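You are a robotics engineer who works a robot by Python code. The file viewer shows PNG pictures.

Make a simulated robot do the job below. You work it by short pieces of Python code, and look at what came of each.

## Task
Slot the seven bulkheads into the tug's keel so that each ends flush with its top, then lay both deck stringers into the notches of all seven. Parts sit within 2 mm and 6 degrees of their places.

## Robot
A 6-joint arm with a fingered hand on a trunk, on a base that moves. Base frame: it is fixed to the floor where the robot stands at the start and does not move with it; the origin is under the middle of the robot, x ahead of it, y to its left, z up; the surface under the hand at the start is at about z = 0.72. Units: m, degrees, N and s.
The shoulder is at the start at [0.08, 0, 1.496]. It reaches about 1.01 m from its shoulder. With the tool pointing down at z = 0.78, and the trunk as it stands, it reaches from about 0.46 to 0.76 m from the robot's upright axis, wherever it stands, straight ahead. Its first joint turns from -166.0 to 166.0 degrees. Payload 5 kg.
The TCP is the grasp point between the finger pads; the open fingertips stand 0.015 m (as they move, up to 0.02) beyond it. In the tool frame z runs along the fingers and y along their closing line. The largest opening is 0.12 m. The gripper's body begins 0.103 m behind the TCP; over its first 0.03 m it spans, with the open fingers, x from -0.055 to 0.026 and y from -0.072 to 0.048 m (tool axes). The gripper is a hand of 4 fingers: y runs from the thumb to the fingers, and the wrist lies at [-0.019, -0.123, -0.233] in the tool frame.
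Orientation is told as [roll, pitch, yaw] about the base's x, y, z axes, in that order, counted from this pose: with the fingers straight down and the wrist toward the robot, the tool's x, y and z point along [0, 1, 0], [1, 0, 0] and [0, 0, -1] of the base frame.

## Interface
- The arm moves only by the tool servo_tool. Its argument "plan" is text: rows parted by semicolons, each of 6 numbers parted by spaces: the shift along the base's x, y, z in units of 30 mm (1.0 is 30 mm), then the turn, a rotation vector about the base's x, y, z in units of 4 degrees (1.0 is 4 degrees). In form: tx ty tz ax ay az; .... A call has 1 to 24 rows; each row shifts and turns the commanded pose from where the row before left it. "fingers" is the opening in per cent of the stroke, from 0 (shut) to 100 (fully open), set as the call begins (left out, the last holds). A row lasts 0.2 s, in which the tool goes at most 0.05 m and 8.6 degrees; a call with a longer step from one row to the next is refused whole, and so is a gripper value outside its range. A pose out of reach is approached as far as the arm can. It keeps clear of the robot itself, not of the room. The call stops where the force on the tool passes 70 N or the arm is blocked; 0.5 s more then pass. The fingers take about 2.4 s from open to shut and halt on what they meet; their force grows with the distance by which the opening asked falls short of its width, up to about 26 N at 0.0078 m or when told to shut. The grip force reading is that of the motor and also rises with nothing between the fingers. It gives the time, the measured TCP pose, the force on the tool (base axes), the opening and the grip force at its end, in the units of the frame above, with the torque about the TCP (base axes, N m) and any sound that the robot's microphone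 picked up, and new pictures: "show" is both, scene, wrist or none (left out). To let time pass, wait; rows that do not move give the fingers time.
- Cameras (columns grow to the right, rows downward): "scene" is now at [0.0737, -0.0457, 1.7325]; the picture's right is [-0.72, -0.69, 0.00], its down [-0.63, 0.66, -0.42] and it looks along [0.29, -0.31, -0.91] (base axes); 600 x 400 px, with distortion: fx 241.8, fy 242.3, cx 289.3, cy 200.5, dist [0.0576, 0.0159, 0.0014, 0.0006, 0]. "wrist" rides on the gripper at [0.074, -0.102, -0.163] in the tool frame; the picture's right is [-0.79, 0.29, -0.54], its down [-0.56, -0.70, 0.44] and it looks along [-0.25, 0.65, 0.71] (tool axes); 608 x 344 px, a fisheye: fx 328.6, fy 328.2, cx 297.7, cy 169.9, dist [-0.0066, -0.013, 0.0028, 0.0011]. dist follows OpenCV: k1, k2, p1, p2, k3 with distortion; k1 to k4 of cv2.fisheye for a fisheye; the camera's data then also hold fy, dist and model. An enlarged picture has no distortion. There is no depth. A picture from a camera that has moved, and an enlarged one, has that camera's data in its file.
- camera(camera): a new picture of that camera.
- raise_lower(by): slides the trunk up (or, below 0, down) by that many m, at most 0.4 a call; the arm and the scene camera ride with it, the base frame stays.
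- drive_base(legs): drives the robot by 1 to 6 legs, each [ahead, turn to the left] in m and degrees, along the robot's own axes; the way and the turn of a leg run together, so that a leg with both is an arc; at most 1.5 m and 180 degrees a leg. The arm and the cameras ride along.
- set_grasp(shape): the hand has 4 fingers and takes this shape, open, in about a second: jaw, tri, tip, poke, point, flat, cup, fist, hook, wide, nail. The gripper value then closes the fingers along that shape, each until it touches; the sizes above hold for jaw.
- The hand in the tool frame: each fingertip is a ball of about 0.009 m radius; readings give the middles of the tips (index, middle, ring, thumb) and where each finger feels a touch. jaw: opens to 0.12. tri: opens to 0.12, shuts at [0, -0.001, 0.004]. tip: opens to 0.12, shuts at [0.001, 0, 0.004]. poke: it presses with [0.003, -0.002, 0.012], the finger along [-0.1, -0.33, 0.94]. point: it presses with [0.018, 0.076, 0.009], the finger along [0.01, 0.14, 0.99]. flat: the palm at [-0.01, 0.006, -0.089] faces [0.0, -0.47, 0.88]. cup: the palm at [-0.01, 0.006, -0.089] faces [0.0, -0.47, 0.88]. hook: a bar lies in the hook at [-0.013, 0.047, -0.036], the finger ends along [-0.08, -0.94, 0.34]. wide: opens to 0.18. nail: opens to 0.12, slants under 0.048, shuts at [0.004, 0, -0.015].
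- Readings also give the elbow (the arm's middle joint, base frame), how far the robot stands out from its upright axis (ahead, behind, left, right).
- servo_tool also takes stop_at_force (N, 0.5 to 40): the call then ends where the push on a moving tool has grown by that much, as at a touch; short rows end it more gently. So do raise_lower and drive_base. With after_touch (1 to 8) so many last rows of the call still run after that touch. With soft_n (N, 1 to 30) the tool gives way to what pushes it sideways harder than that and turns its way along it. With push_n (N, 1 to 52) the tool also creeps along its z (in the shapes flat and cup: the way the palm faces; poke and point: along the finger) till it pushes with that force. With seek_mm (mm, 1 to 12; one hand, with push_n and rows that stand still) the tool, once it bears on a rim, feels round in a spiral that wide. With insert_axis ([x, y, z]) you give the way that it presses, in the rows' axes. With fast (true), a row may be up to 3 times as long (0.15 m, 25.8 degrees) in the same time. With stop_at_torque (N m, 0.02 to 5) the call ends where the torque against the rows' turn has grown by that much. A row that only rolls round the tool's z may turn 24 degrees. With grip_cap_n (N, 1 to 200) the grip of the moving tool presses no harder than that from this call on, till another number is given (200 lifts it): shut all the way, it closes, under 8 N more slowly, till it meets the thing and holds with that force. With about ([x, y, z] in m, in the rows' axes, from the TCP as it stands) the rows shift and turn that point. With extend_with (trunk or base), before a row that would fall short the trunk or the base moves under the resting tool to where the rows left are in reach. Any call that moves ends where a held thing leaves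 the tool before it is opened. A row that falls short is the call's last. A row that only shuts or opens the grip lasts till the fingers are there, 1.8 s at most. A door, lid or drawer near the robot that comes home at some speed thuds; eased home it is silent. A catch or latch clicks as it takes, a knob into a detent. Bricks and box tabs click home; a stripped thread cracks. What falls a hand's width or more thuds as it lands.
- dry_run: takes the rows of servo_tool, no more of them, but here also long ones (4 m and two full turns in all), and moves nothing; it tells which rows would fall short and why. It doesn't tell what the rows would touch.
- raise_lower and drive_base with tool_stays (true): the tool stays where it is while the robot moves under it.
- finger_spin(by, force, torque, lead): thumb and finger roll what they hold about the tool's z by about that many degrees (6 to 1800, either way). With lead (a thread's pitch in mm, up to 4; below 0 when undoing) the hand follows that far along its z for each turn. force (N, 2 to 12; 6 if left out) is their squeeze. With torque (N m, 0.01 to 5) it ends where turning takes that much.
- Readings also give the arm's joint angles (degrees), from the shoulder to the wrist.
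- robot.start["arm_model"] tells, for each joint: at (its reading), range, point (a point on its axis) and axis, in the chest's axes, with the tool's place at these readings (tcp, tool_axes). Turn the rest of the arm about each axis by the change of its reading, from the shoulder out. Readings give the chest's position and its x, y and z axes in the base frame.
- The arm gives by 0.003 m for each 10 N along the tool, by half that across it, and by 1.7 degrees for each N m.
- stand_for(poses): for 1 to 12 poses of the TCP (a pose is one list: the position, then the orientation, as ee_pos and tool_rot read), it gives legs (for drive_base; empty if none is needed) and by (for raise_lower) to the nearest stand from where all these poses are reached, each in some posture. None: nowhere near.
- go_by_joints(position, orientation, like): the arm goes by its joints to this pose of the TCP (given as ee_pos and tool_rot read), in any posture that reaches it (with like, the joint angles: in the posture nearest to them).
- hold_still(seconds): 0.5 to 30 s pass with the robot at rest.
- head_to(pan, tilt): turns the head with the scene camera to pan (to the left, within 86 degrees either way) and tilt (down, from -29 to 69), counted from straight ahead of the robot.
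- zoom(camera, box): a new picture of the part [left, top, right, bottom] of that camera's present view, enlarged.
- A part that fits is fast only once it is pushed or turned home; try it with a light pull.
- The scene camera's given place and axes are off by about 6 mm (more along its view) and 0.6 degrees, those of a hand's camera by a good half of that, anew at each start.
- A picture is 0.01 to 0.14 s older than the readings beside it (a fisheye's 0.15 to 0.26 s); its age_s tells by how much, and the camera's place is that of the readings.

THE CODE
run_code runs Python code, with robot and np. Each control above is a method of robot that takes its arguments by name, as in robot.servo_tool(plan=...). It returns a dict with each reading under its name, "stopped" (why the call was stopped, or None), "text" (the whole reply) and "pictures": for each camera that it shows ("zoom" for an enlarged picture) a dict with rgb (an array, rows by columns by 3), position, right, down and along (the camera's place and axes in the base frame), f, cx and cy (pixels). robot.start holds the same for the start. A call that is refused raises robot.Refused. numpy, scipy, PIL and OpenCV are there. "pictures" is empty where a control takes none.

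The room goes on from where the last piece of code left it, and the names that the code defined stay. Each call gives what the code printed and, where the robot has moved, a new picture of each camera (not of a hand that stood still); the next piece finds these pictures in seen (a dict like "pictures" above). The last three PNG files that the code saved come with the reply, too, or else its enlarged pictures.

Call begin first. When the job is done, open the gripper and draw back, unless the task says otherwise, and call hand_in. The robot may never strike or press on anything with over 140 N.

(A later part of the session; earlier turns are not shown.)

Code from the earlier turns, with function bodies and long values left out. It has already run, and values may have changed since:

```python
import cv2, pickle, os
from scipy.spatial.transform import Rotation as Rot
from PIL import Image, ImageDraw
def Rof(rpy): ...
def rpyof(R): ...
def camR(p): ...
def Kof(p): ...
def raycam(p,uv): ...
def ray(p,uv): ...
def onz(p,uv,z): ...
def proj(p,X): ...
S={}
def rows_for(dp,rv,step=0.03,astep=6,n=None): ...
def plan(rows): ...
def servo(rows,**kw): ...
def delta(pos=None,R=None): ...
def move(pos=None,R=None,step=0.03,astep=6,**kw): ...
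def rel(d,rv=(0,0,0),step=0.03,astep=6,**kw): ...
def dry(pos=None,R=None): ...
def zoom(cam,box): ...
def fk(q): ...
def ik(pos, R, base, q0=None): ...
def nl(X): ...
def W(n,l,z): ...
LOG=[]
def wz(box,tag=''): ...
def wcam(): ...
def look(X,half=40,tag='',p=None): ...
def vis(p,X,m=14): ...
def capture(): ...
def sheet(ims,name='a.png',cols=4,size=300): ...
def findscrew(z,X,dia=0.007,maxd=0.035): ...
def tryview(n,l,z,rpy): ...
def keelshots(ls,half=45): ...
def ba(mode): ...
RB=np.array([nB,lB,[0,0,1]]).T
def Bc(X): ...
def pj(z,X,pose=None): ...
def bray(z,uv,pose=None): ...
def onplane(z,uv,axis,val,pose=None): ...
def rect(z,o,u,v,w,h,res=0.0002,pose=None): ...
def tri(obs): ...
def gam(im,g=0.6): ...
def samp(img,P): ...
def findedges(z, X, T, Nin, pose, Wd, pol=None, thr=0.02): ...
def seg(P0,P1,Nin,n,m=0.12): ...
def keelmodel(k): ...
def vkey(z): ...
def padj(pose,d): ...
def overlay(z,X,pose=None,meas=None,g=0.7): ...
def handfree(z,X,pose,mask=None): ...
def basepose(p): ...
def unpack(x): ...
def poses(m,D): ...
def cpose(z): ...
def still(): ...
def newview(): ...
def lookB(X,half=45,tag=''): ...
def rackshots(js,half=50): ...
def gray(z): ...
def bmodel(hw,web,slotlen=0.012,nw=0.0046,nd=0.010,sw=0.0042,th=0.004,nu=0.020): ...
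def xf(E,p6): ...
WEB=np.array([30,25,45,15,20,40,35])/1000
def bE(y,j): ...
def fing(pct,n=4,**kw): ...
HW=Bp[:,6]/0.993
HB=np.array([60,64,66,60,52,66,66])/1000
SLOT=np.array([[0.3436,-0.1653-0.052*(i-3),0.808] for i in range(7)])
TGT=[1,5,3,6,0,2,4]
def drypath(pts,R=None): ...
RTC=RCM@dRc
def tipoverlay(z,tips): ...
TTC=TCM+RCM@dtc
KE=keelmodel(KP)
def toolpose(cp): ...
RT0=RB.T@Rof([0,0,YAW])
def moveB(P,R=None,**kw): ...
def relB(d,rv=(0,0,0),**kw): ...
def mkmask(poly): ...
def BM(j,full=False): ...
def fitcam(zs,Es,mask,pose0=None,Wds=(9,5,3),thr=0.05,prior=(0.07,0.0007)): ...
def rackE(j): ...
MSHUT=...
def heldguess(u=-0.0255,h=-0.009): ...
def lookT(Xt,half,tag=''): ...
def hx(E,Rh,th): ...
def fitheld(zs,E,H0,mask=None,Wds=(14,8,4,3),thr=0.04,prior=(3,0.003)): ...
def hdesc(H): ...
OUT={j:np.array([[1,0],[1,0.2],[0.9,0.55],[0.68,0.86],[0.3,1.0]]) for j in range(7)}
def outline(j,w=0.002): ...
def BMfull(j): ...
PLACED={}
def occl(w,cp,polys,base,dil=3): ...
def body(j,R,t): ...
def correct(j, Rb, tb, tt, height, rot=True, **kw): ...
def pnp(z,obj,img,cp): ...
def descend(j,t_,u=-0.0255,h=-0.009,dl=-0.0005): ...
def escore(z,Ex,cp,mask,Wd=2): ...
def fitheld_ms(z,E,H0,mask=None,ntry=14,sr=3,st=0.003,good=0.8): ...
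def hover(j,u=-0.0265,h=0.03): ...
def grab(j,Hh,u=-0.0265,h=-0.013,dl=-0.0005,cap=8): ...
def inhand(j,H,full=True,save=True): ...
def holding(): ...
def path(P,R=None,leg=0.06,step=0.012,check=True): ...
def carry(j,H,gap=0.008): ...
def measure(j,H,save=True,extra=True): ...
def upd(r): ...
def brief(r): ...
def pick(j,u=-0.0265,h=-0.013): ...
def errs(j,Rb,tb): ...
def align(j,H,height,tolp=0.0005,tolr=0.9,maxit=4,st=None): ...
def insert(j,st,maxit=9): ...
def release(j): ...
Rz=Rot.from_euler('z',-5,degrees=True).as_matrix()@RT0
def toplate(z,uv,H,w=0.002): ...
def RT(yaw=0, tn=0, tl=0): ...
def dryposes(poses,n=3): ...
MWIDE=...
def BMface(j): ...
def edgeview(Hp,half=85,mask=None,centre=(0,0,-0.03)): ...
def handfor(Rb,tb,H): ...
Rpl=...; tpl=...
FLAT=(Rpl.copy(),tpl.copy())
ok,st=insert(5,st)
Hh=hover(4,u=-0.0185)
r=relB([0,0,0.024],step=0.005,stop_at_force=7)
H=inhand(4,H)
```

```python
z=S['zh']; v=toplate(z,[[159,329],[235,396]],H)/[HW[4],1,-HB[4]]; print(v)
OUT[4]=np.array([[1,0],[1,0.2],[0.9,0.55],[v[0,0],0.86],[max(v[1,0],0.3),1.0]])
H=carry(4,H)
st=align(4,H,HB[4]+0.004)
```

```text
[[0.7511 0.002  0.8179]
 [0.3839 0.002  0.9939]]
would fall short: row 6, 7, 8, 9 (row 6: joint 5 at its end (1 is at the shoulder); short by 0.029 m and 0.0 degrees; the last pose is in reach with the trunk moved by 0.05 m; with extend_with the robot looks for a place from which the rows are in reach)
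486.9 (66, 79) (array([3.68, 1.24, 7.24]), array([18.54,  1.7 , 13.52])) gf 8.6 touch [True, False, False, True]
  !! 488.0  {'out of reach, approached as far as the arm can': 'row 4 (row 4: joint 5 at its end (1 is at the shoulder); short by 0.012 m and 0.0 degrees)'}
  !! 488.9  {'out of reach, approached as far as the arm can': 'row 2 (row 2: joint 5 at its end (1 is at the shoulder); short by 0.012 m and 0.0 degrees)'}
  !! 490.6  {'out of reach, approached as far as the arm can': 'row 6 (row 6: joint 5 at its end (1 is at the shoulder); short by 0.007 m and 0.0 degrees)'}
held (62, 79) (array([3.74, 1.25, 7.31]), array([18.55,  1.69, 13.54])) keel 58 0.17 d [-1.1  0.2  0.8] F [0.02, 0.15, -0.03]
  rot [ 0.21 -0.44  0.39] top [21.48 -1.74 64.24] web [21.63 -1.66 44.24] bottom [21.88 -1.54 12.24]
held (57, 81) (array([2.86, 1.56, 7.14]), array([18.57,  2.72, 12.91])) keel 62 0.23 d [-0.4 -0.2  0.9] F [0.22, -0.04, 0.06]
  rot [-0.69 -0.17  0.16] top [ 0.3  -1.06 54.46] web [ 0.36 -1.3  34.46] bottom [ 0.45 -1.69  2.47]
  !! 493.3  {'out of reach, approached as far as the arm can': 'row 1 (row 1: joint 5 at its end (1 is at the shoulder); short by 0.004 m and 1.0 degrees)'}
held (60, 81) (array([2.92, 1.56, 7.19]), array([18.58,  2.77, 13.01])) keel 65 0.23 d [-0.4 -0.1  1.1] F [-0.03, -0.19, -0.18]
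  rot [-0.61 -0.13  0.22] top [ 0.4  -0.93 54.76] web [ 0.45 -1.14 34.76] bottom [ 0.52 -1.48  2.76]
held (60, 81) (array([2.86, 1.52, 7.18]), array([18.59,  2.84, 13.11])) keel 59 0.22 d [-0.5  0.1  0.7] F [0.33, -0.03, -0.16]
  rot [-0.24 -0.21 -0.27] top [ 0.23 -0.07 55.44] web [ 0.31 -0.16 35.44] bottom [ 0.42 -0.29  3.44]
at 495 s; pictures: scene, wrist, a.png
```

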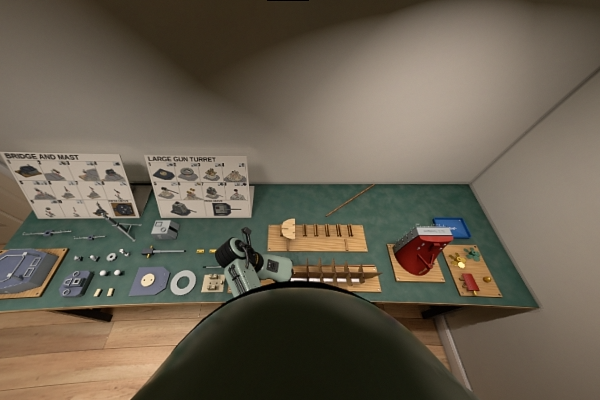

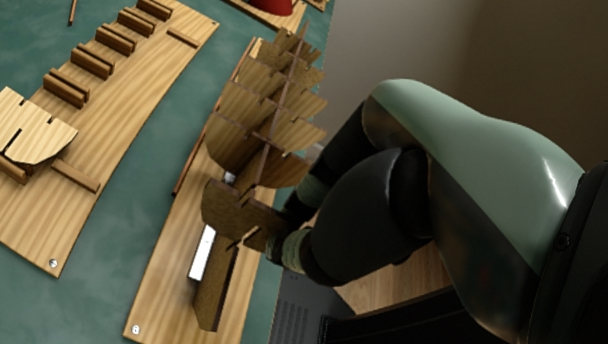

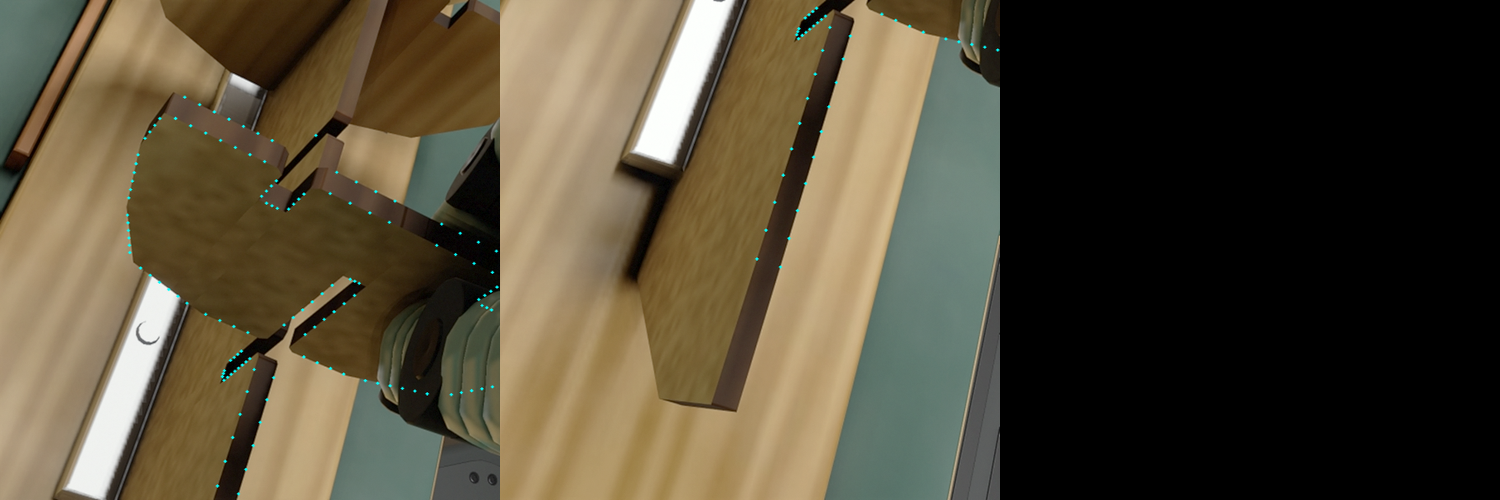

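```python
def insert(j,st,maxit=10):
    H,Rb,tb,tt=st; tries=0
    for it in range(maxit):
        hgt=tb[2]-SLOT[TGT[j],2]; rv,wb,bot=errs(j,Rb,tb); F=np.array(S['r'].get('mean force') or S['r']['force'])
        if hgt<0.0007: print('flush',round(hgt*1000,2)); return True,(H,Rb,tb,tt)
        if np.linalg.norm(F)>3.5 or np.abs(rv).max()>6: print('check'); return False,(H,Rb,tb,tt)
        if WEB[j]-0.001<hgt<WEB[j]+0.006 and abs(wb[1])>0.0005 and tries<3:
            tries+=1; correct(j,Rb,tb,tt,WEB[j]+0.002,astep=3); H,Rb,tb,tt=measure(j,H,extra=False); continue
        if hgt>WEB[j]+0.006: goal=WEB[j]+0.002; lim=5
        elif hgt>0.016: goal=max(hgt-0.018,0.008); lim=5
        else: goal=-0.001; lim=5
        if hgt>WEB[j]+0.006 and (np.abs(rv).max()>1.0 or abs(bot[0])>0.0006): correct(j,Rb,tb,tt,hgt,astep=3)
        r=relB([0,0,goal-hgt],step=0.004,stop_at_force=lim); print(brief(r))
        H,Rb,tb,tt=measure(j,H,extra=False)
    return False,(H,Rb,tb,tt)
ok,st=insert(4,st)
```

```text
t=497.0 B=[326.1 -11.1 819.5] rot=[1.8, -3.0, -107.3] F=[-0.3, 0.8, -0.2] M=[-0.02, -0.02, 0.0] w=0.0006 gf=7.9
held (54, 80) (array([2.96, 1.8 , 7.1 ]), array([18.67,  3.12, 13.6 ])) keel 32 0.35 d [-0.6  0.7  0.1] F [0.13, -0.07, -0.08]
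  rot [-0.04  0.02 -0.42] top [-0.03  0.79 22.84] web [-0.03  0.78  2.84] bottom [ -0.04   0.76 -29.16]
held (51, 80) (array([3.26, 0.33, 9.68]), array([18.1 ,  3.84, 13.91])) keel 26 0.26 d [-0.9 -0.1  0.8] F [0.27, 0.52, -0.04]
  rot [ 0.12 -0.82  2.84] top [-0.59  0.43 21.68] web [-0.31  0.48  1.68] bottom [  0.15   0.56 -30.32]
t=499.7 B=[325.6 -11.5 804. ] rot=[1.4, -3.0, -106.8] F=[-0.3, 1.0, -0.4] M=[-0.03, -0.01, 0.0] w=0.0005 gf=7.6
held (46, 79) (array([ 2.46,  2.32, 11.07]), array([18.65,  5.79, 15.4 ])) keel 28 0.23 d [-0.9  0.1  0.6] F [0.12, 0.88, 0.4]
  rot [-0.62  1.23  4.09] top [0.76 1.84 9.34] web [  0.34   1.61 -10.65] bottom [ -0.33   1.24 -42.64]
  !! 501.6 stopped in row 3: the force on the tool changed by as much as was asked; the commanded pos {}
t=501.6 B=[325.3 -11.7 797. ] rot=[1.4, -3.0, -106.8] F=[0.9, 1.1, 0.8] M=[0.01, -0.03, -0.01] w=0.0008 gf=7.7
held (48, 79) (array([2.49, 2.04, 9.07]), array([18.85,  5.18, 16.5 ])) keel 21 0.38 d [-0.3  0.5  0.1] F [0.46, 0.26, 1.74]
  rot [-0.58  0.93  2.09] top [0.53 1.84 2.79] web [  0.21   1.63 -17.21] bottom [ -0.31   1.3  -49.21]
  !! 503.1 stopped in row 1: the force on the tool changed by as much as was asked; the commanded pos {}
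t=503.1 B=[325.2 -11.9 796.6] rot=[1.4, -3.0, -106.8] F=[0.1, 1.1, 1.8] M=[0.01, -0.02, -0.03] w=0.0009 gf=8.3
held (48, 79) (array([2.61, 1.98, 9.74]), array([18.75,  5.14, 16.43])) keel 23 0.37 d [-0.3  0.6  0.3] F [0.09, 0.88, 1.47]
  rot [-0.47  0.89  2.79] top [0.48 1.55 2.37] web [  0.17   1.38 -17.63] bottom [ -0.32   1.11 -49.62]
t=504.1 B=[326.2 -11.5 796.5] rot=[1.5, -3.1, -106.8] F=[0.3, 1.4, 5.0] M=[-0.03, -0.02, -0.02] w=0.0009 gf=8.2
held (51, 79) (array([2.56, 2.03, 9.44]), array([18.77,  5.19, 17.92])) keel 20 0.33 d [-0.7  0.7 -0.1] F [-0.14, 0.65, 5.35]
  rot [-0.51  0.83  2.43] top [0.79 2.6  3.41] web [  0.5    2.42 -16.58] bottom [  0.05   2.12 -48.58]
check
at 505 s; pictures: scene, wrist, a.png
```

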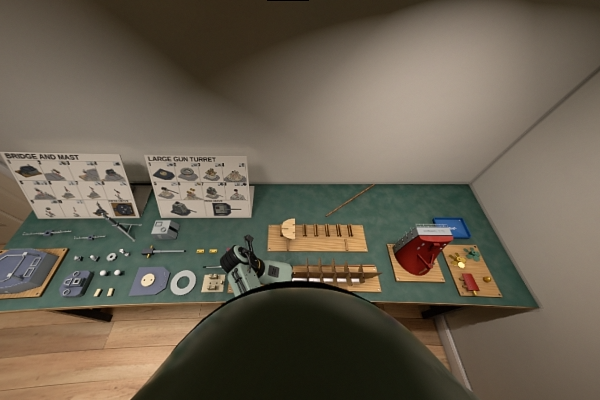

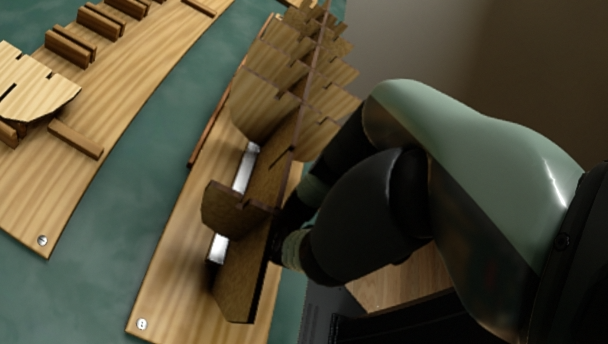

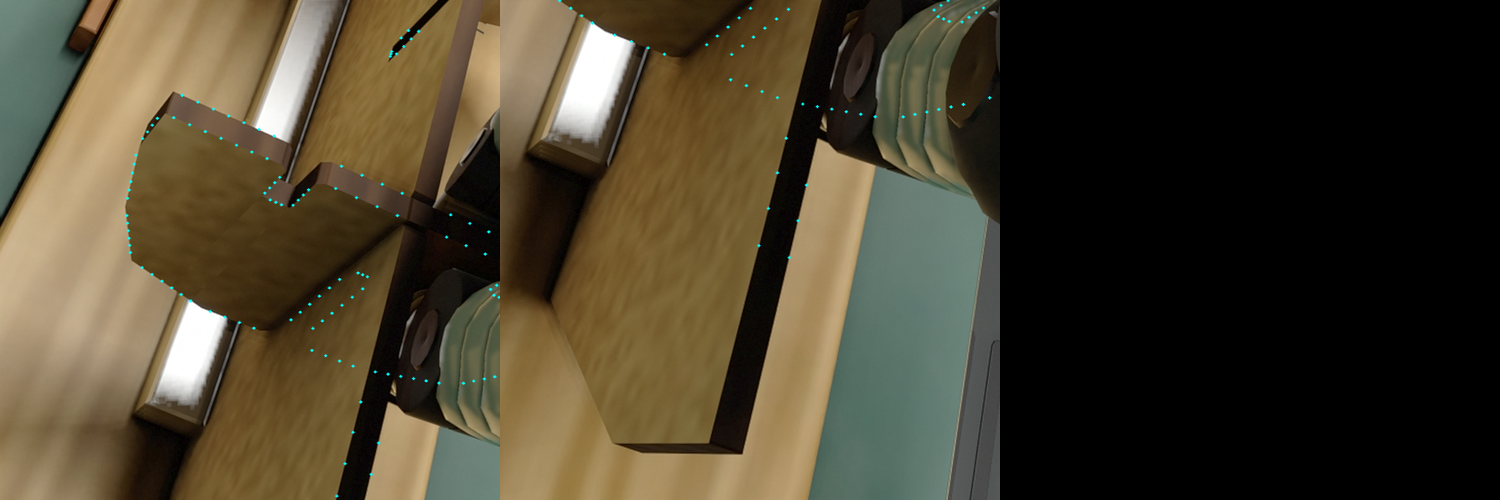

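```python
release(4)
moveB([0.50,-0.06,0.86],RT(-90)); moveB([0.559,-0.06,0.86],RT(0)); r=fing(95,n=8)
Rpl,tpl=FLAT
r=still(); tips=np.array(r['fingertips']); print(tips[[0,3]])
mid=np.array([0.0003,-0.0005,0.0045])
Rg=RT(0,45); C=tpl+Rpl[:,2]*-0.007; Pg=C-Rg@mid; print(Pg)
moveB(Pg+[0,-0.02,0.05],Rg,astep=4); moveB(Pg+[0,-0.008,0.02],Rg,step=0.01); print(brief(S['r']))
newview(); Rt,tt=toolpose(cpose(S['w']))
Hp,Rt,tt=edgeview((Rt.T@Rpl,Rt.T@(tpl-tt)),mask=MWIDE)
```

```text
t=509.4 B=[323.2 -12.2 832.1] rot=[1.4, -3.0, -106.9] F=[0.2, -0.2, -0.2] M=[-0.02, 0.0, 0.02] w=0.0185 gf=0.0
[[ 0.0001  0.0649  0.0039]
 [-0.0003 -0.067   0.0031]]
[ 0.5597 -0.0637  0.7523]
t=523.6 B=[559.6 -71.2 773.6] rot=[44.9, 0.0, -9.6] F=[0.4, -0.4, -0.6] M=[0.04, 0.03, 0.01] w=0.111 gf=0.1
524.6 (85, 89) tips in plate frame [[64.0, 20.6, -0.2], [-67.9, 21.0, 1.7]] touch [] gf 0.0 F [0.02, -0.09, 0.3]
   plate origin [ 0.5593 -0.0671  0.7504] u [ 1.    -0.006  0.002] v [-0.006 -1.    -0.001]
at 525 s; pictures: scene, wrist, a.png
```

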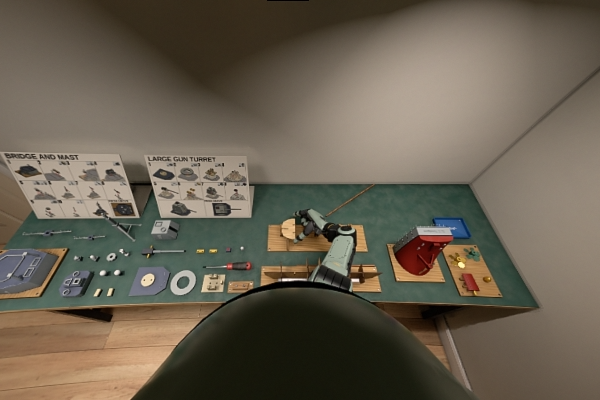

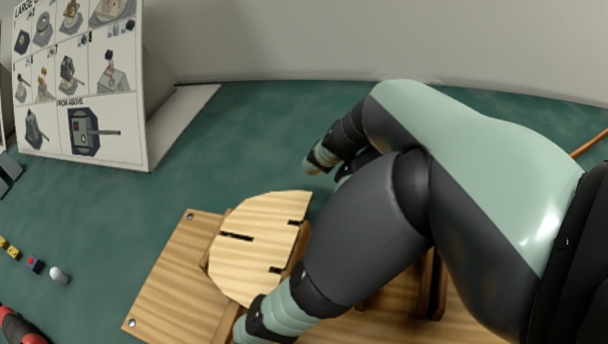

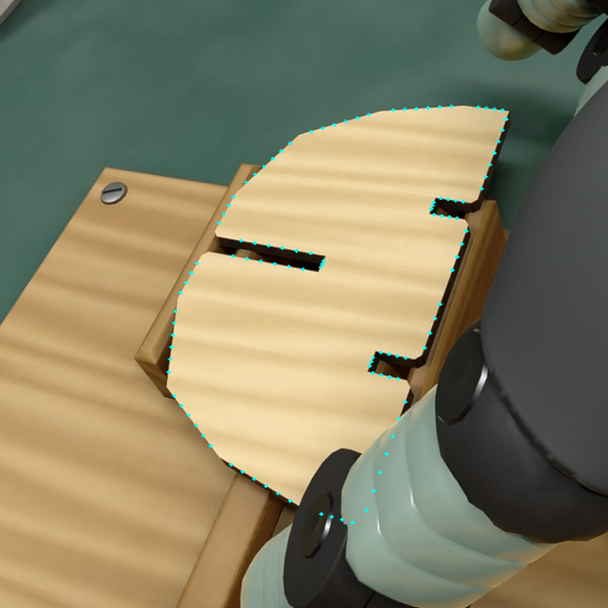

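```python
r=relB([0.0019,0.0085,-0.0202],step=0.005,stop_at_force=2.5); print(brief(r))
Rpl=Rt@Hp[0]; tpl=tt+Rt@Hp[1]
newview(); Rt,tt=toolpose(cpose(S['w']))
Hp,Rt,tt=edgeview((Rt.T@Rpl,Rt.T@(tpl-tt)),mask=MWIDE)
tips=np.array(S['r']['fingertips']); m_=((tips[[0,3]]-Hp[1])@Hp[0]).mean(0); d=np.array([0,0.0004,-0.008])-m_; print(d)
if np.abs(d[1:]).max()>0.001 and np.abs(d).max()<0.005:
    Rpl=Rt@Hp[0]; tpl=tt+Rt@Hp[1]; relB(Rpl@d); newview(); Rt,tt=toolpose(cpose(S['w']))
    Hp,Rt,tt=edgeview((Rt.T@Rpl,Rt.T@(tpl-tt)),mask=MWIDE)
```

```text
!! 526.6 stopped in row 5: the force on the tool changed by as much as was asked; the commanded pos {}
t=526.6 B=[562.  -64.4 753.9] rot=[44.7, -0.1, -9.7] F=[-0.6, 0.3, 2.6] M=[-0.17, -0.08, -0.01] w=0.111 gf=0.1
527.6 (87, 94) tips in plate frame [[68.1, 2.3, -6.3], [-63.8, 2.1, -4.7]] touch [False, False, True, False] gf 0.1 F [-0.11, -0.38, 2.12]
   plate origin [ 0.5584 -0.0686  0.7501] u [ 1.    -0.005  0.   ] v [-0.005 -1.    -0.001]
[-0.0022 -0.0018 -0.0025]
529.4 (81, 91) tips in plate frame [[68.1, 2.1, -7.7], [-63.8, 1.9, -5.7]] touch [False, False, True, False] gf 0.0 F [2.59, -1.49, 6.18]
   plate origin [ 0.5587 -0.0673  0.75  ] u [ 1.    -0.002 -0.   ] v [-0.002 -1.    -0.002]
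at 529 s; pictures: scene, wrist, a.png
```

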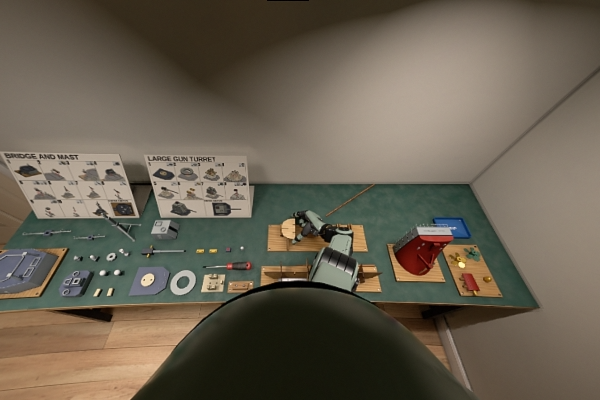

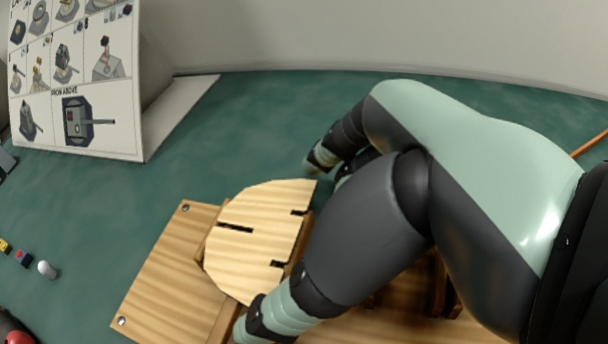

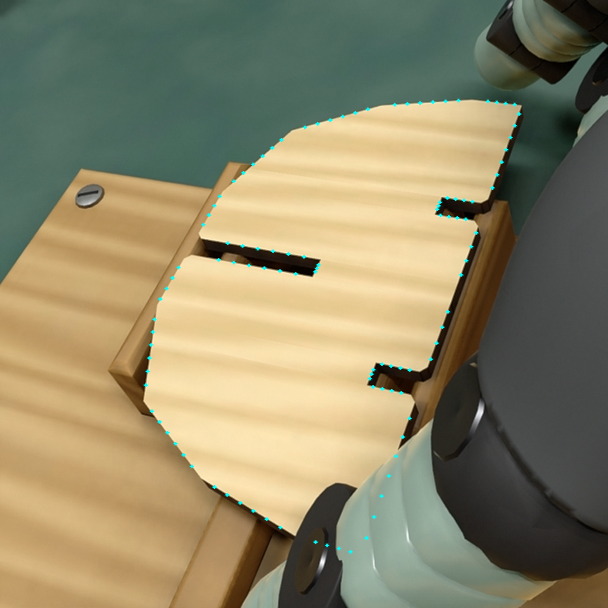

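```python
Rpl=Rt@Hp[0]; tpl=tt+Rt@Hp[1]
r=relB([0,0,0.002],[-7,0,0],astep=2); print(brief(r))
for it in range(3):
    newview(); Rt,tt=toolpose(cpose(S['w']))
    Hp,Rt,tt=edgeview((Rt.T@Rpl,Rt.T@(tpl-tt)),mask=MWIDE); Rpl=Rt@Hp[0]; tpl=tt+Rt@Hp[1]
    tips=np.array(S['r']['fingertips']); m_=((tips[[0,3]]-Hp[1])@Hp[0]).mean(0); d=np.array([0,0.0005,-0.0075])-m_; print(d)
    if np.abs(d[1:]).max()<0.0011 and abs(d[0])<0.002 or it==2: break
    relB(Rpl@d,stop_at_force=2.5)
```

```text
t=530.6 B=[558.8 -60.3 755.2] rot=[38.1, 0.3, -9.8] F=[0.0, 0.0, 0.0] M=[-0.01, -0.01, 0.01] w=0.1109 gf=0.0
531.6 (74, 83) tips in plate frame [[64.7, 1.8, -9.3], [-67.2, 3.1, -8.1]] touch [] gf 0.1 F [0.4, -0.35, -0.38]
   plate origin [ 0.5589 -0.0673  0.7505] u [ 1.    -0.004  0.002] v [-0.004 -1.     0.001]
[ 0.0012 -0.002   0.0012]
533.2 (78, 87) tips in plate frame [[65.7, -0.5, -8.2], [-66.2, 0.8, -7.0]] touch [] gf 0.0 F [0.14, -0.1, 0.1]
   plate origin [ 0.5584 -0.068   0.75  ] u [ 1.    -0.004  0.   ] v [-0.004 -1.     0.   ]
[0.0002 0.0003 0.0001]
at 533 s; pictures: scene, wrist, a.png
```

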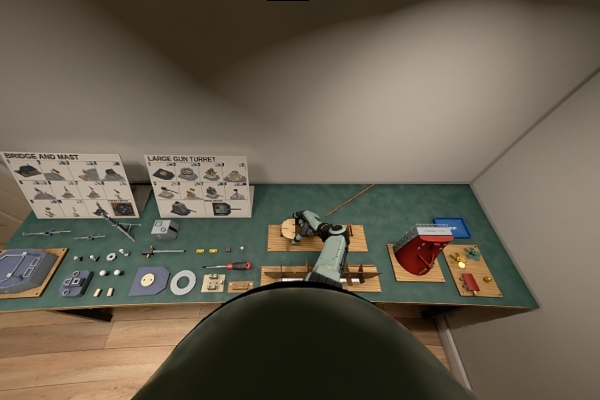

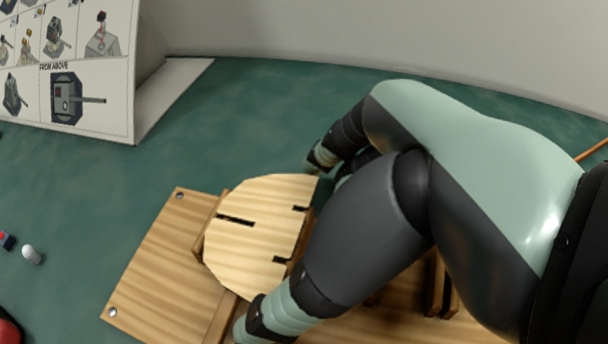

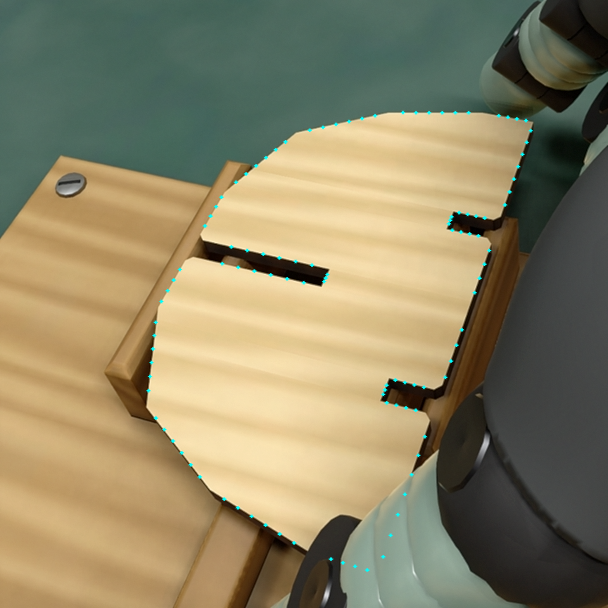

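```python
r=fing(65,n=6,grip_cap_n=7); print(brief(r),r.get('touch'))
Hp,Rt,tt=edgeview(Hp)
if holding():
    r=relB([0,0,0.010],step=0.003); Hp,Rt,tt=edgeview(Hp)
```

```text
t=535.3 B=[560.3 -63.2 752.5] rot=[38.2, 0.3, -9.9] F=[-0.1, -0.3, 0.2] M=[-0.04, -0.01, 0.04] w=0.1035 gf=6.5 [[0.001, 0.051, 0.0008], None, None, [0.0008, -0.0509, 0.0019]]
535.8 (69, 75) tips in plate frame [[58.4, -1.7, -8.9], [-59.2, 0.3, -7.4]] touch [True, False, False, True] gf 7.2 F [-0.02, 0.36, 0.01]
   plate origin [ 0.5589 -0.0679  0.7505] u [ 1.    -0.005  0.009] v [-0.005 -1.     0.005]
537.5 (66, 74) tips in plate frame [[57.8, -2.3, -9.8], [-58.7, 0.7, -7.5]] touch [True, False, False, True] gf 6.9 F [-0.42, -0.31, -0.55]
   plate origin [ 0.5597 -0.0688  0.7613] u [ 1.    -0.02   0.002] v [-0.02  -0.999  0.039]
at 538 s; pictures: scene, wrist, a.png
```

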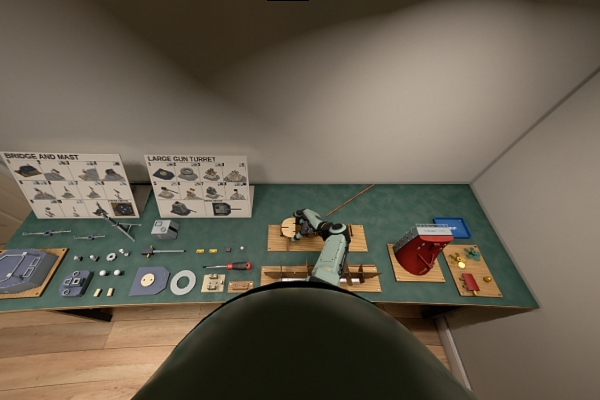

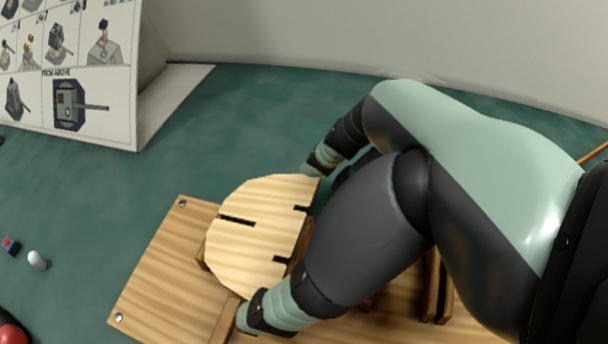

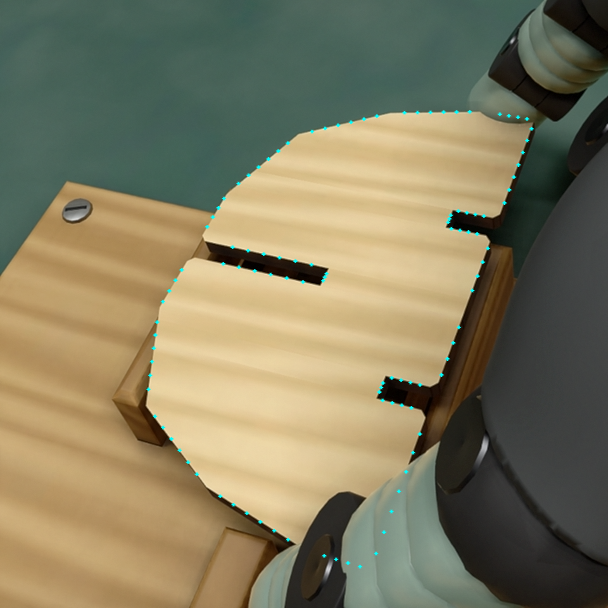

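```python
def plate_at(ang,gap):
    Rb=Rot.from_euler('x',ang,degrees=True).as_matrix()   # ang=90 flat, 0 upright
    bot=np.array([0.5588,-0.0096,0.7475+gap]); return Rb,bot+Rb@np.array([0,0,0.060])
print(dryposes([handfor(*plate_at(a,0.012),Hp) for a in (60,30,0)]+[handfor(*plate_at(0,-0.02),Hp)]))
for a_ in (60,30):
    P1,R1=handfor(*plate_at(a_,0.014),Hp); path(P1,R1,step=0.006)
Hp,Rt,tt=edgeview(Hp)
P1,R1=handfor(*plate_at(0,0.008),Hp); path(P1,R1,step=0.006)
Hp,Rt,tt=edgeview(Hp,centre=(0,0,-0.04)); print(brief(S['r']))
```

```text
every row is in reach
542.8 (67, 74) tips in plate frame [[59.8, -1.3, -9.2], [-58.3, 0.5, -8.2]] touch [True, False, False, True] gf 7.0 F [0.06, 0.34, -0.22]
   plate origin [ 0.5593 -0.0407  0.8117] u [ 1.     0.008 -0.011] v [ 0.014 -0.498  0.867]
545.7 (66, 77) tips in plate frame [[59.4, -1.0, -8.9], [-58.7, 0.1, -7.5]] touch [True, False, False, True] gf 7.6 F [0.15, -0.16, -0.05]
   plate origin [ 0.5591 -0.009   0.8149] u [ 1.    -0.012 -0.002] v [ 0.002 -0.027  1.   ]
t=545.7 B=[559.4  -5.6 810.7] rot=[-49.3, 0.5, -10.4] F=[0.2, -0.5, -0.9] M=[-0.01, 0.03, -0.03] w=0.1051 gf=7.6
at 546 s; pictures: scene, wrist, a.png
```

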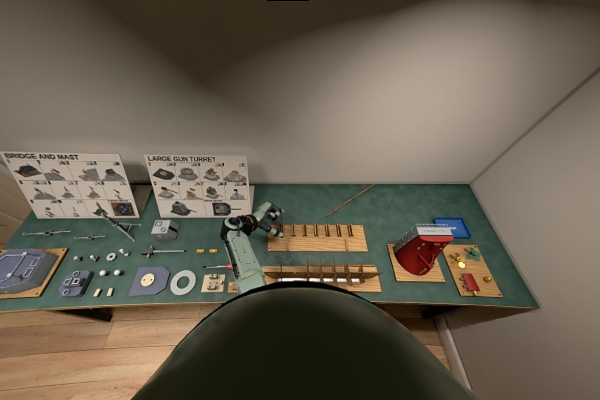

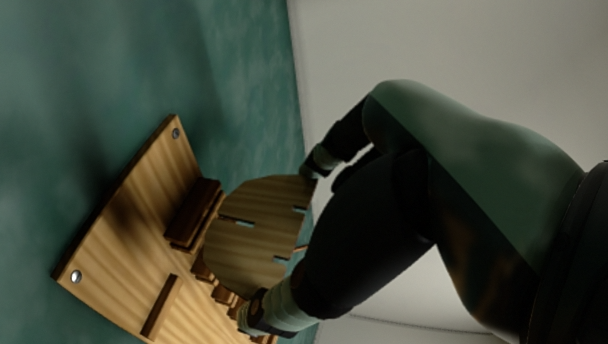

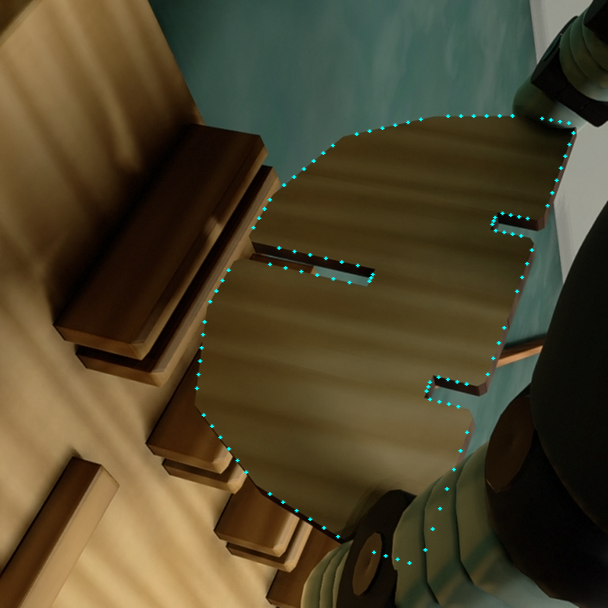

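```python
def fixplate(Hp,Rt,tt,top):
    Rb=Rt@Hp[0]; tb=tt+Rt@Hp[1]; dR=Rb.T
    return relB(np.array(top)+dR@(tt-tb)-tt,Rot.from_matrix(dR).as_rotvec(degrees=True),step=0.004,astep=2)
fixplate(Hp,Rt,tt,[0.5588,-0.0097,0.8095])
Hp,Rt,tt=edgeview(Hp,centre=(0,0,-0.04))
z=lookB([0.545,-0.0096,0.745],32)
box=np.array([[n,l,zz] for n in (0.5308,0.5868) for l in (-0.0008,-0.0068,-0.0124,-0.0184) for zz in (0.7275,0.7460)])
bot=np.array([[u,w,-0.060] for u in (-0.0153,-0.008,0.008,0.0153) for w in (-0.002,0.002)])@(Rt@Hp[0]).T+tt+Rt@Hp[1]
im1=overlay(z,np.vstack([box,bot]),g=0.55)
sc=robot.camera(camera='scene')['pictures']['scene']; u,v=proj(sc,RB@np.array([0.575,-0.0096,0.76]))[0]
zs_=zoom('scene',[u-50,v-33,u+50,v+33]); im2=cv2.resize(gam(zs_['rgb'][80:320,180:420],0.7),(608,608),interpolation=cv2.INTER_CUBIC)
Image.fromarray(np.hstack([im1,im2])).save('a.png')
```

```text
547.0 (65, 75) tips in plate frame [[59.3, -2.3, -8.7], [-58.7, 0.3, -8.4]] touch [True, False, False, True] gf 6.7 F [-0.18, 0.12, -0.22]
   plate origin [ 0.5581 -0.0082  0.8094] u [ 1.     0.011 -0.004] v [ 0.004 -0.007  1.   ]
at 547 s; pictures: scene, wrist, a.png
```

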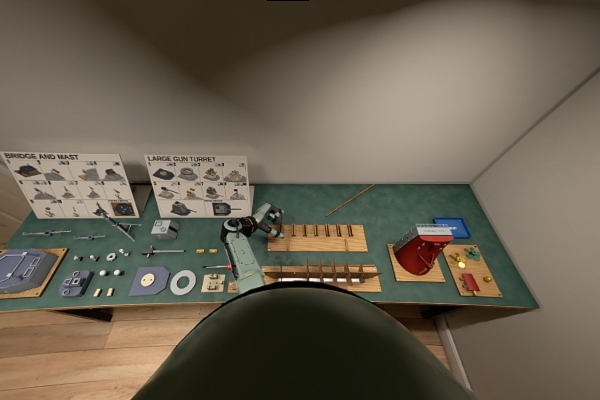

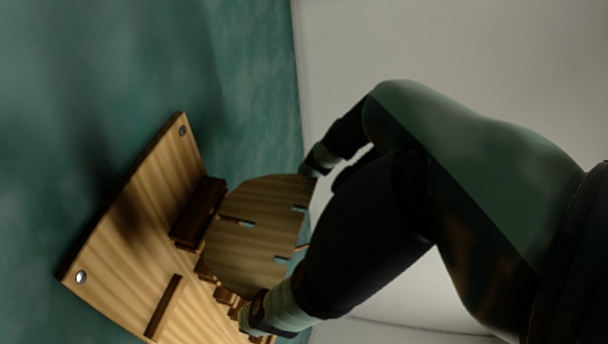

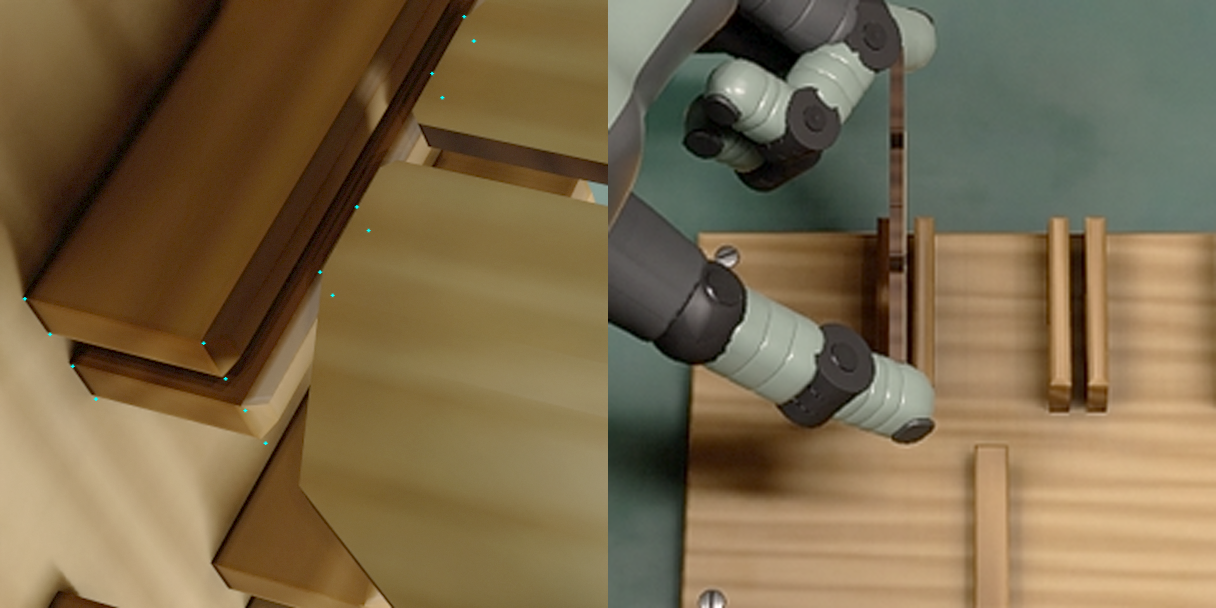

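```python
relB([0.0005,-0.0017,-0.001],[-0.3,0,-0.6])
Hp,Rt,tt=edgeview(Hp,centre=(0,0,-0.04))
b_=tt+Rt@(Hp[1]+Hp[0]@np.array([0,0,-0.06])); print(b_)
if abs(b_[1]+0.0096)>0.0007:
    relB([0,-0.0096-b_[1],0]); Hp,Rt,tt=edgeview(Hp,centre=(0,0,-0.04)); b_=tt+Rt@(Hp[1]+Hp[0]@np.array([0,0,-0.06])); print(b_)
r=relB([0,0,-0.010],step=0.002,stop_at_force=2.5); print(brief(r))
Hp,Rt,tt=edgeview(Hp,centre=(0,0,-0.04))
```

```text
548.1 (54, 76) tips in plate frame [[59.4, -2.3, -8.6], [-58.6, -0.2, -7.8]] touch [True, False, False, True] gf 6.7 F [0.31, 0.06, -0.46]
   plate origin [ 0.5589 -0.0095  0.8085] u [ 1.    -0.002 -0.002] v [0.002 0.005 1.   ]
[ 0.5588 -0.0098  0.7485]
t=549.5 B=[560.   -7.6 794.6] rot=[-51.4, 0.2, -10.4] F=[-0.7, -0.2, 0.8] M=[0.0, 0.01, 0.0] w=0.1043 gf=6.8
550.0 (54, 76) tips in plate frame [[59.4, -2.3, -8.7], [-58.7, 0.0, -7.9]] touch [True, False, False, True] gf 7.6 F [-0.44, 0.1, 0.05]
   plate origin [ 0.5594 -0.0097  0.7987] u [ 1.    -0.    -0.002] v [0.002 0.001 1.   ]
at 550 s; pictures: scene, wrist, a.png
```

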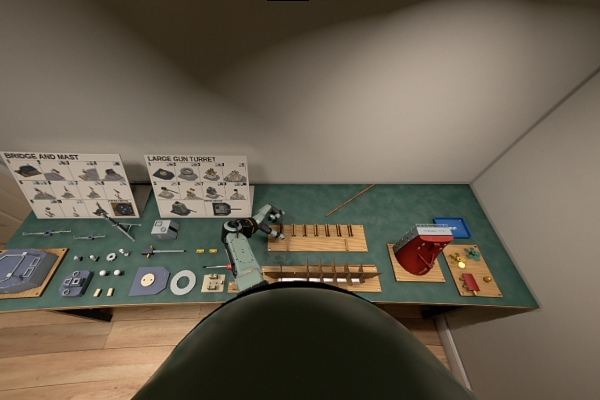

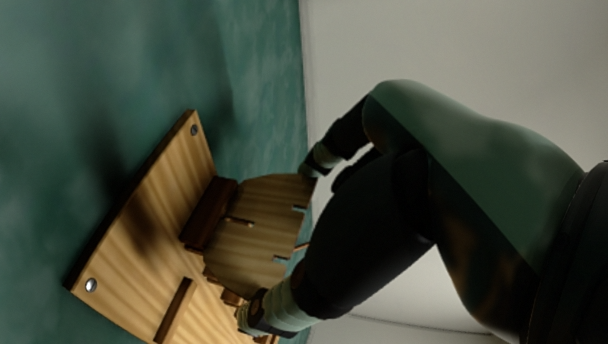

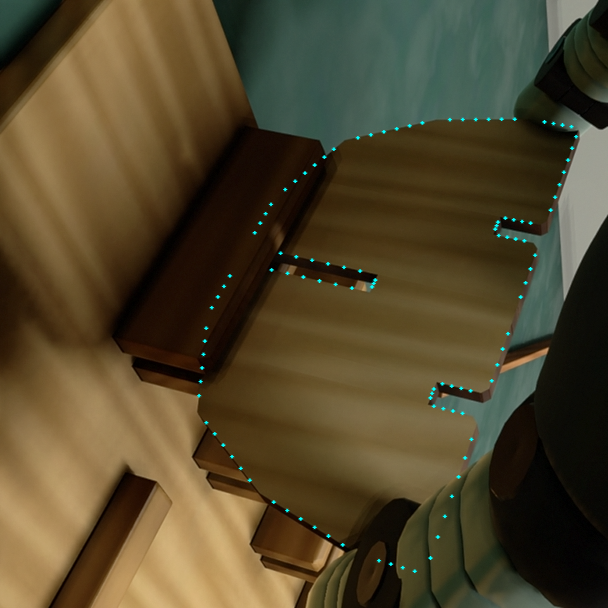

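```python
r=relB([0,0,-0.013],step=0.002,stop_at_force=2.5); print(brief(r))
r=fing(100,n=5); r=relB([0,0.012,0.04],step=0.008,stop_at_force=3); print(brief(r))
moveB([0.555,0.0,0.86]); moveB([0.55,-0.03,0.87],RT(0),astep=4); moveB([0.53,-0.01,0.86],RT(-90))
r=upd(robot.set_grasp(shape='tri')); r=fing(17,n=10)
Hh=hover(0,u=-0.029)
sheet([overlay(LOG[-1],hx(BM(0),*Hh)[:,:3],(RTC,TTC))],cols=1,size=608)
```

```text
t=551.6 B=[560.8  -7.9 780.9] rot=[-51.6, 0.0, -10.5] F=[0.0, -0.1, 2.3] M=[0.04, 0.01, 0.01] w=0.0995 gf=7.1
t=560.2 B=[558.9   3.5 821.2] rot=[-51.4, 0.2, -10.3] F=[-0.3, -0.2, -0.5] M=[0.01, -0.01, -0.01] w=0.1126 gf=0.1
hover 0 (61, 72) (array([ 0.05,  0.14, -0.12]), array([ 28.77,  -1.26, -30.57])) plate at [ 1.2  0.3 -0.4]
at 576 s; pictures: scene, wrist, a.png
```

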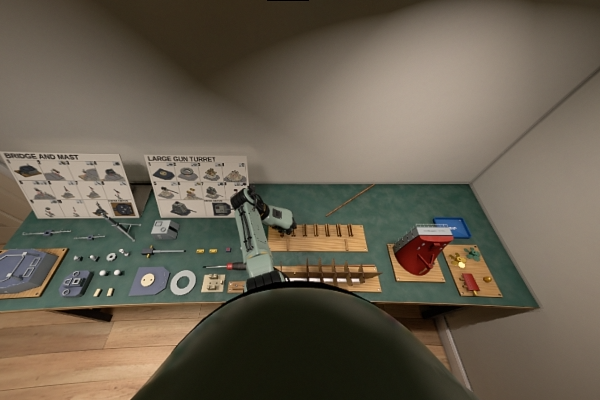

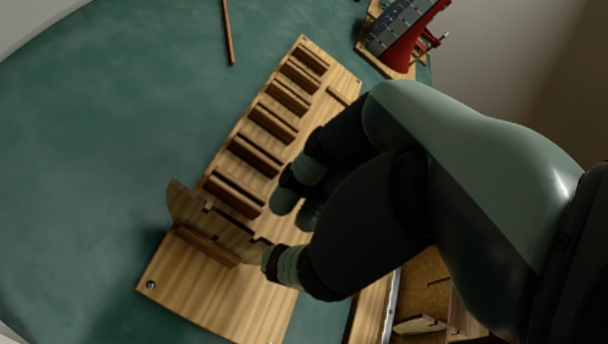

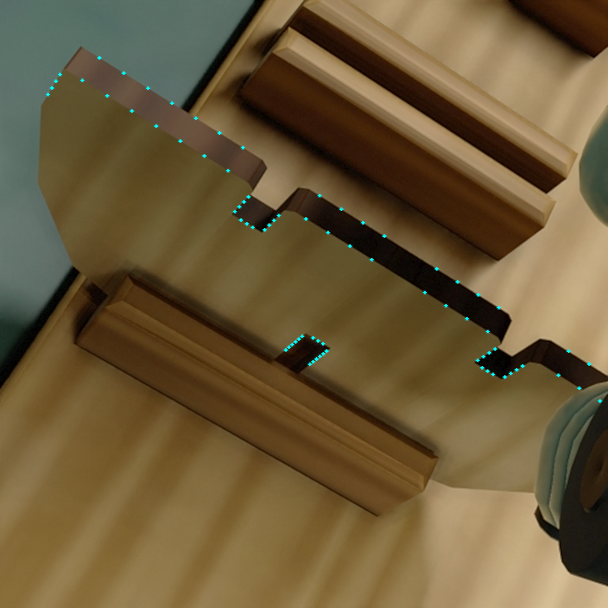

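```python
r=upd(robot.raise_lower(by=0.03,tool_stays=True)); print(brief(r))
KE0=KE.copy()
def placedE(k):
    E=[]
    for s in (1,-1):
        E.append(np.c_[seg([s*0.003,0.002,0],[s*0.016,0.002,0],[0,0,-1],5,0.1),np.zeros(5)])
        E.append(np.c_[seg([s*0.003,-0.002,0],[s*0.016,-0.002,0],[0,1,0],5,0.1),np.zeros(5)])
    E=np.vstack(E); E[:,:3]+=SLOT[TGT[k]]; return E
def measure(j,H,save=True,extra=False):
    mask=MSHUT; i=TGT[j]; p=newview()
    if not holding(): print(S['r']['text']); raise RuntimeError('lost')
    zh=lookT(H[1]+H[0]@np.array([0.016,0,-0.022]),62)
    H,q=fitheld_ms(zh,BMfull(j),H,mask,good=0.65)
    cp=cpose(p); Rt,tt=toolpose(cp)
    zs=[zh,lookB(SLOT[i]+[0,0.035,-0.010],50)]
    m0=occl(p,cp,[body(j,Rt@H[0],Rt@H[1]+tt)],mask)
    m_=occl(p,cp,[body(k,np.eye(3),SLOT[TGT[k]]) for k in PLACED],m0)
    E1=KE[handfree(zh,KE[:,:3],cp,m_)]; E2=np.vstack([placedE(k) for k in PLACED]); E2=E2[handfree(zh,E2[:,:3],cp,m0)]
    cp,d,q2=fitcam(zs,[E1,E2],m0,Wds=(7,4,3),thr=0.06); Rt,tt=toolpose(cp)
    Rb,tb=Rt@H[0],Rt@H[1]+tt
    rv=Rot.from_matrix(Rb).as_rotvec(degrees=True); bot=tb+Rb@np.array([0,0,-HB[j]]); wb=tb+Rb@np.array([0,0,-WEB[j]])
    print('held',q[:2],hdesc(H)[1::2],'keel',q2[0],round(q2[1],2),'d',(d[3:]*1000).round(1),'F',S['r'].get('mean force'))
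    print('  rot',rv.round(2),'top',((tb-SLOT[i])*1000).round(2),'web',((wb-SLOT[i])*1000).round(2),'bottom',((bot-SLOT[i])*1000).round(2))
    if save: sheet([overlay(z,np.vstack([E1[:,:3],E2[:,:3],hx(BMfull(j),Rb,tb)[:,:3]]),cp) for z in zs],cols=2,size=600)
    return H,Rb,tb,tt
Hh=hover(0,u=-0.029); H=grab(0,Hh,-0.029,-0.013)
r=relB([0,0,0.024],step=0.005,stop_at_force=7); print(brief(r))
H=inhand(0,H)
H=carry(0,H)
st=align(0,H,HB[0]+0.004)
```

```text
t=576.6 B=[531.2  -7.5 817.7] rot=[0.1, 0.0, -99.9] F=[0.6, -0.2, 0.9] M=[-0.02, -0.01, 0.02] w=0.0211 gf=0.0
hover 0 (66, 72) (array([ 0.1 , -0.22, -0.41]), array([ 31.11,   1.24, -29.28])) plate at [ 0.9 -0.1 -0.8]
t=580.4 B=[530.  -10.1 774.9] rot=[-0.1, 0.1, -99.4] F=[0.0, 0.5, -1.1] M=[0.0, 0.02, 0.04] w=0.0211 gf=0.0
t=583.1 B=[530.  -10.3 775.2] rot=[-0.1, 0.1, -99.5] F=[0.9, -0.8, -0.2] M=[-0.02, 0.03, -0.06] w=0.0001 gf=7.6 [[0.0115, 0.0011, 0.0064], [-0.0106, 0.0001, 0.0036], None, [0.0003, -0.0032, 0.0032]]
t=584.5 B=[531.5  -9.9 800.7] rot=[-0.1, 0.1, -99.4] F=[0.1, 0.5, -0.2] M=[0.01, 0.03, -0.02] w=0.0001 gf=9.0
585.0 (77, 91) (array([0.17, 0.39, 4.33]), array([28.52,  4.37, 11.16])) gf 8.1 touch [True, True, False, True]
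every row is in reach
591.6 (71, 91) (array([2.28, 1.12, 3.24]), array([28.85,  2.74, 10.73])) gf 8.2 touch [True, True, False, True]
held (72, 91) (array([2.33, 1.11, 3.25]), array([28.9 ,  2.65, 10.61])) keel 79 0.43 d [-0.5 -0.1 -1. ] F [-0.02, 0.29, -0.4]
  rot [ 0.05 -0.15 -0.17] top [-0.13  0.63 67.92] web [-0.05  0.65 37.92] bottom [0.03 0.68 7.92]
held (71, 91) (array([2.31, 1.12, 3.26]), array([28.92,  2.74, 10.78])) keel 75 0.31 d [-0.3 -0.  -0.4] F [0.06, 0.23, -0.72]
  rot [ 0.08 -0.14 -0.12] top [ 0.17  0.56 65.22] web [ 0.25  0.6  35.22] bottom [0.32 0.64 5.22]
at 597 s; pictures: scene, wrist, a.png
```

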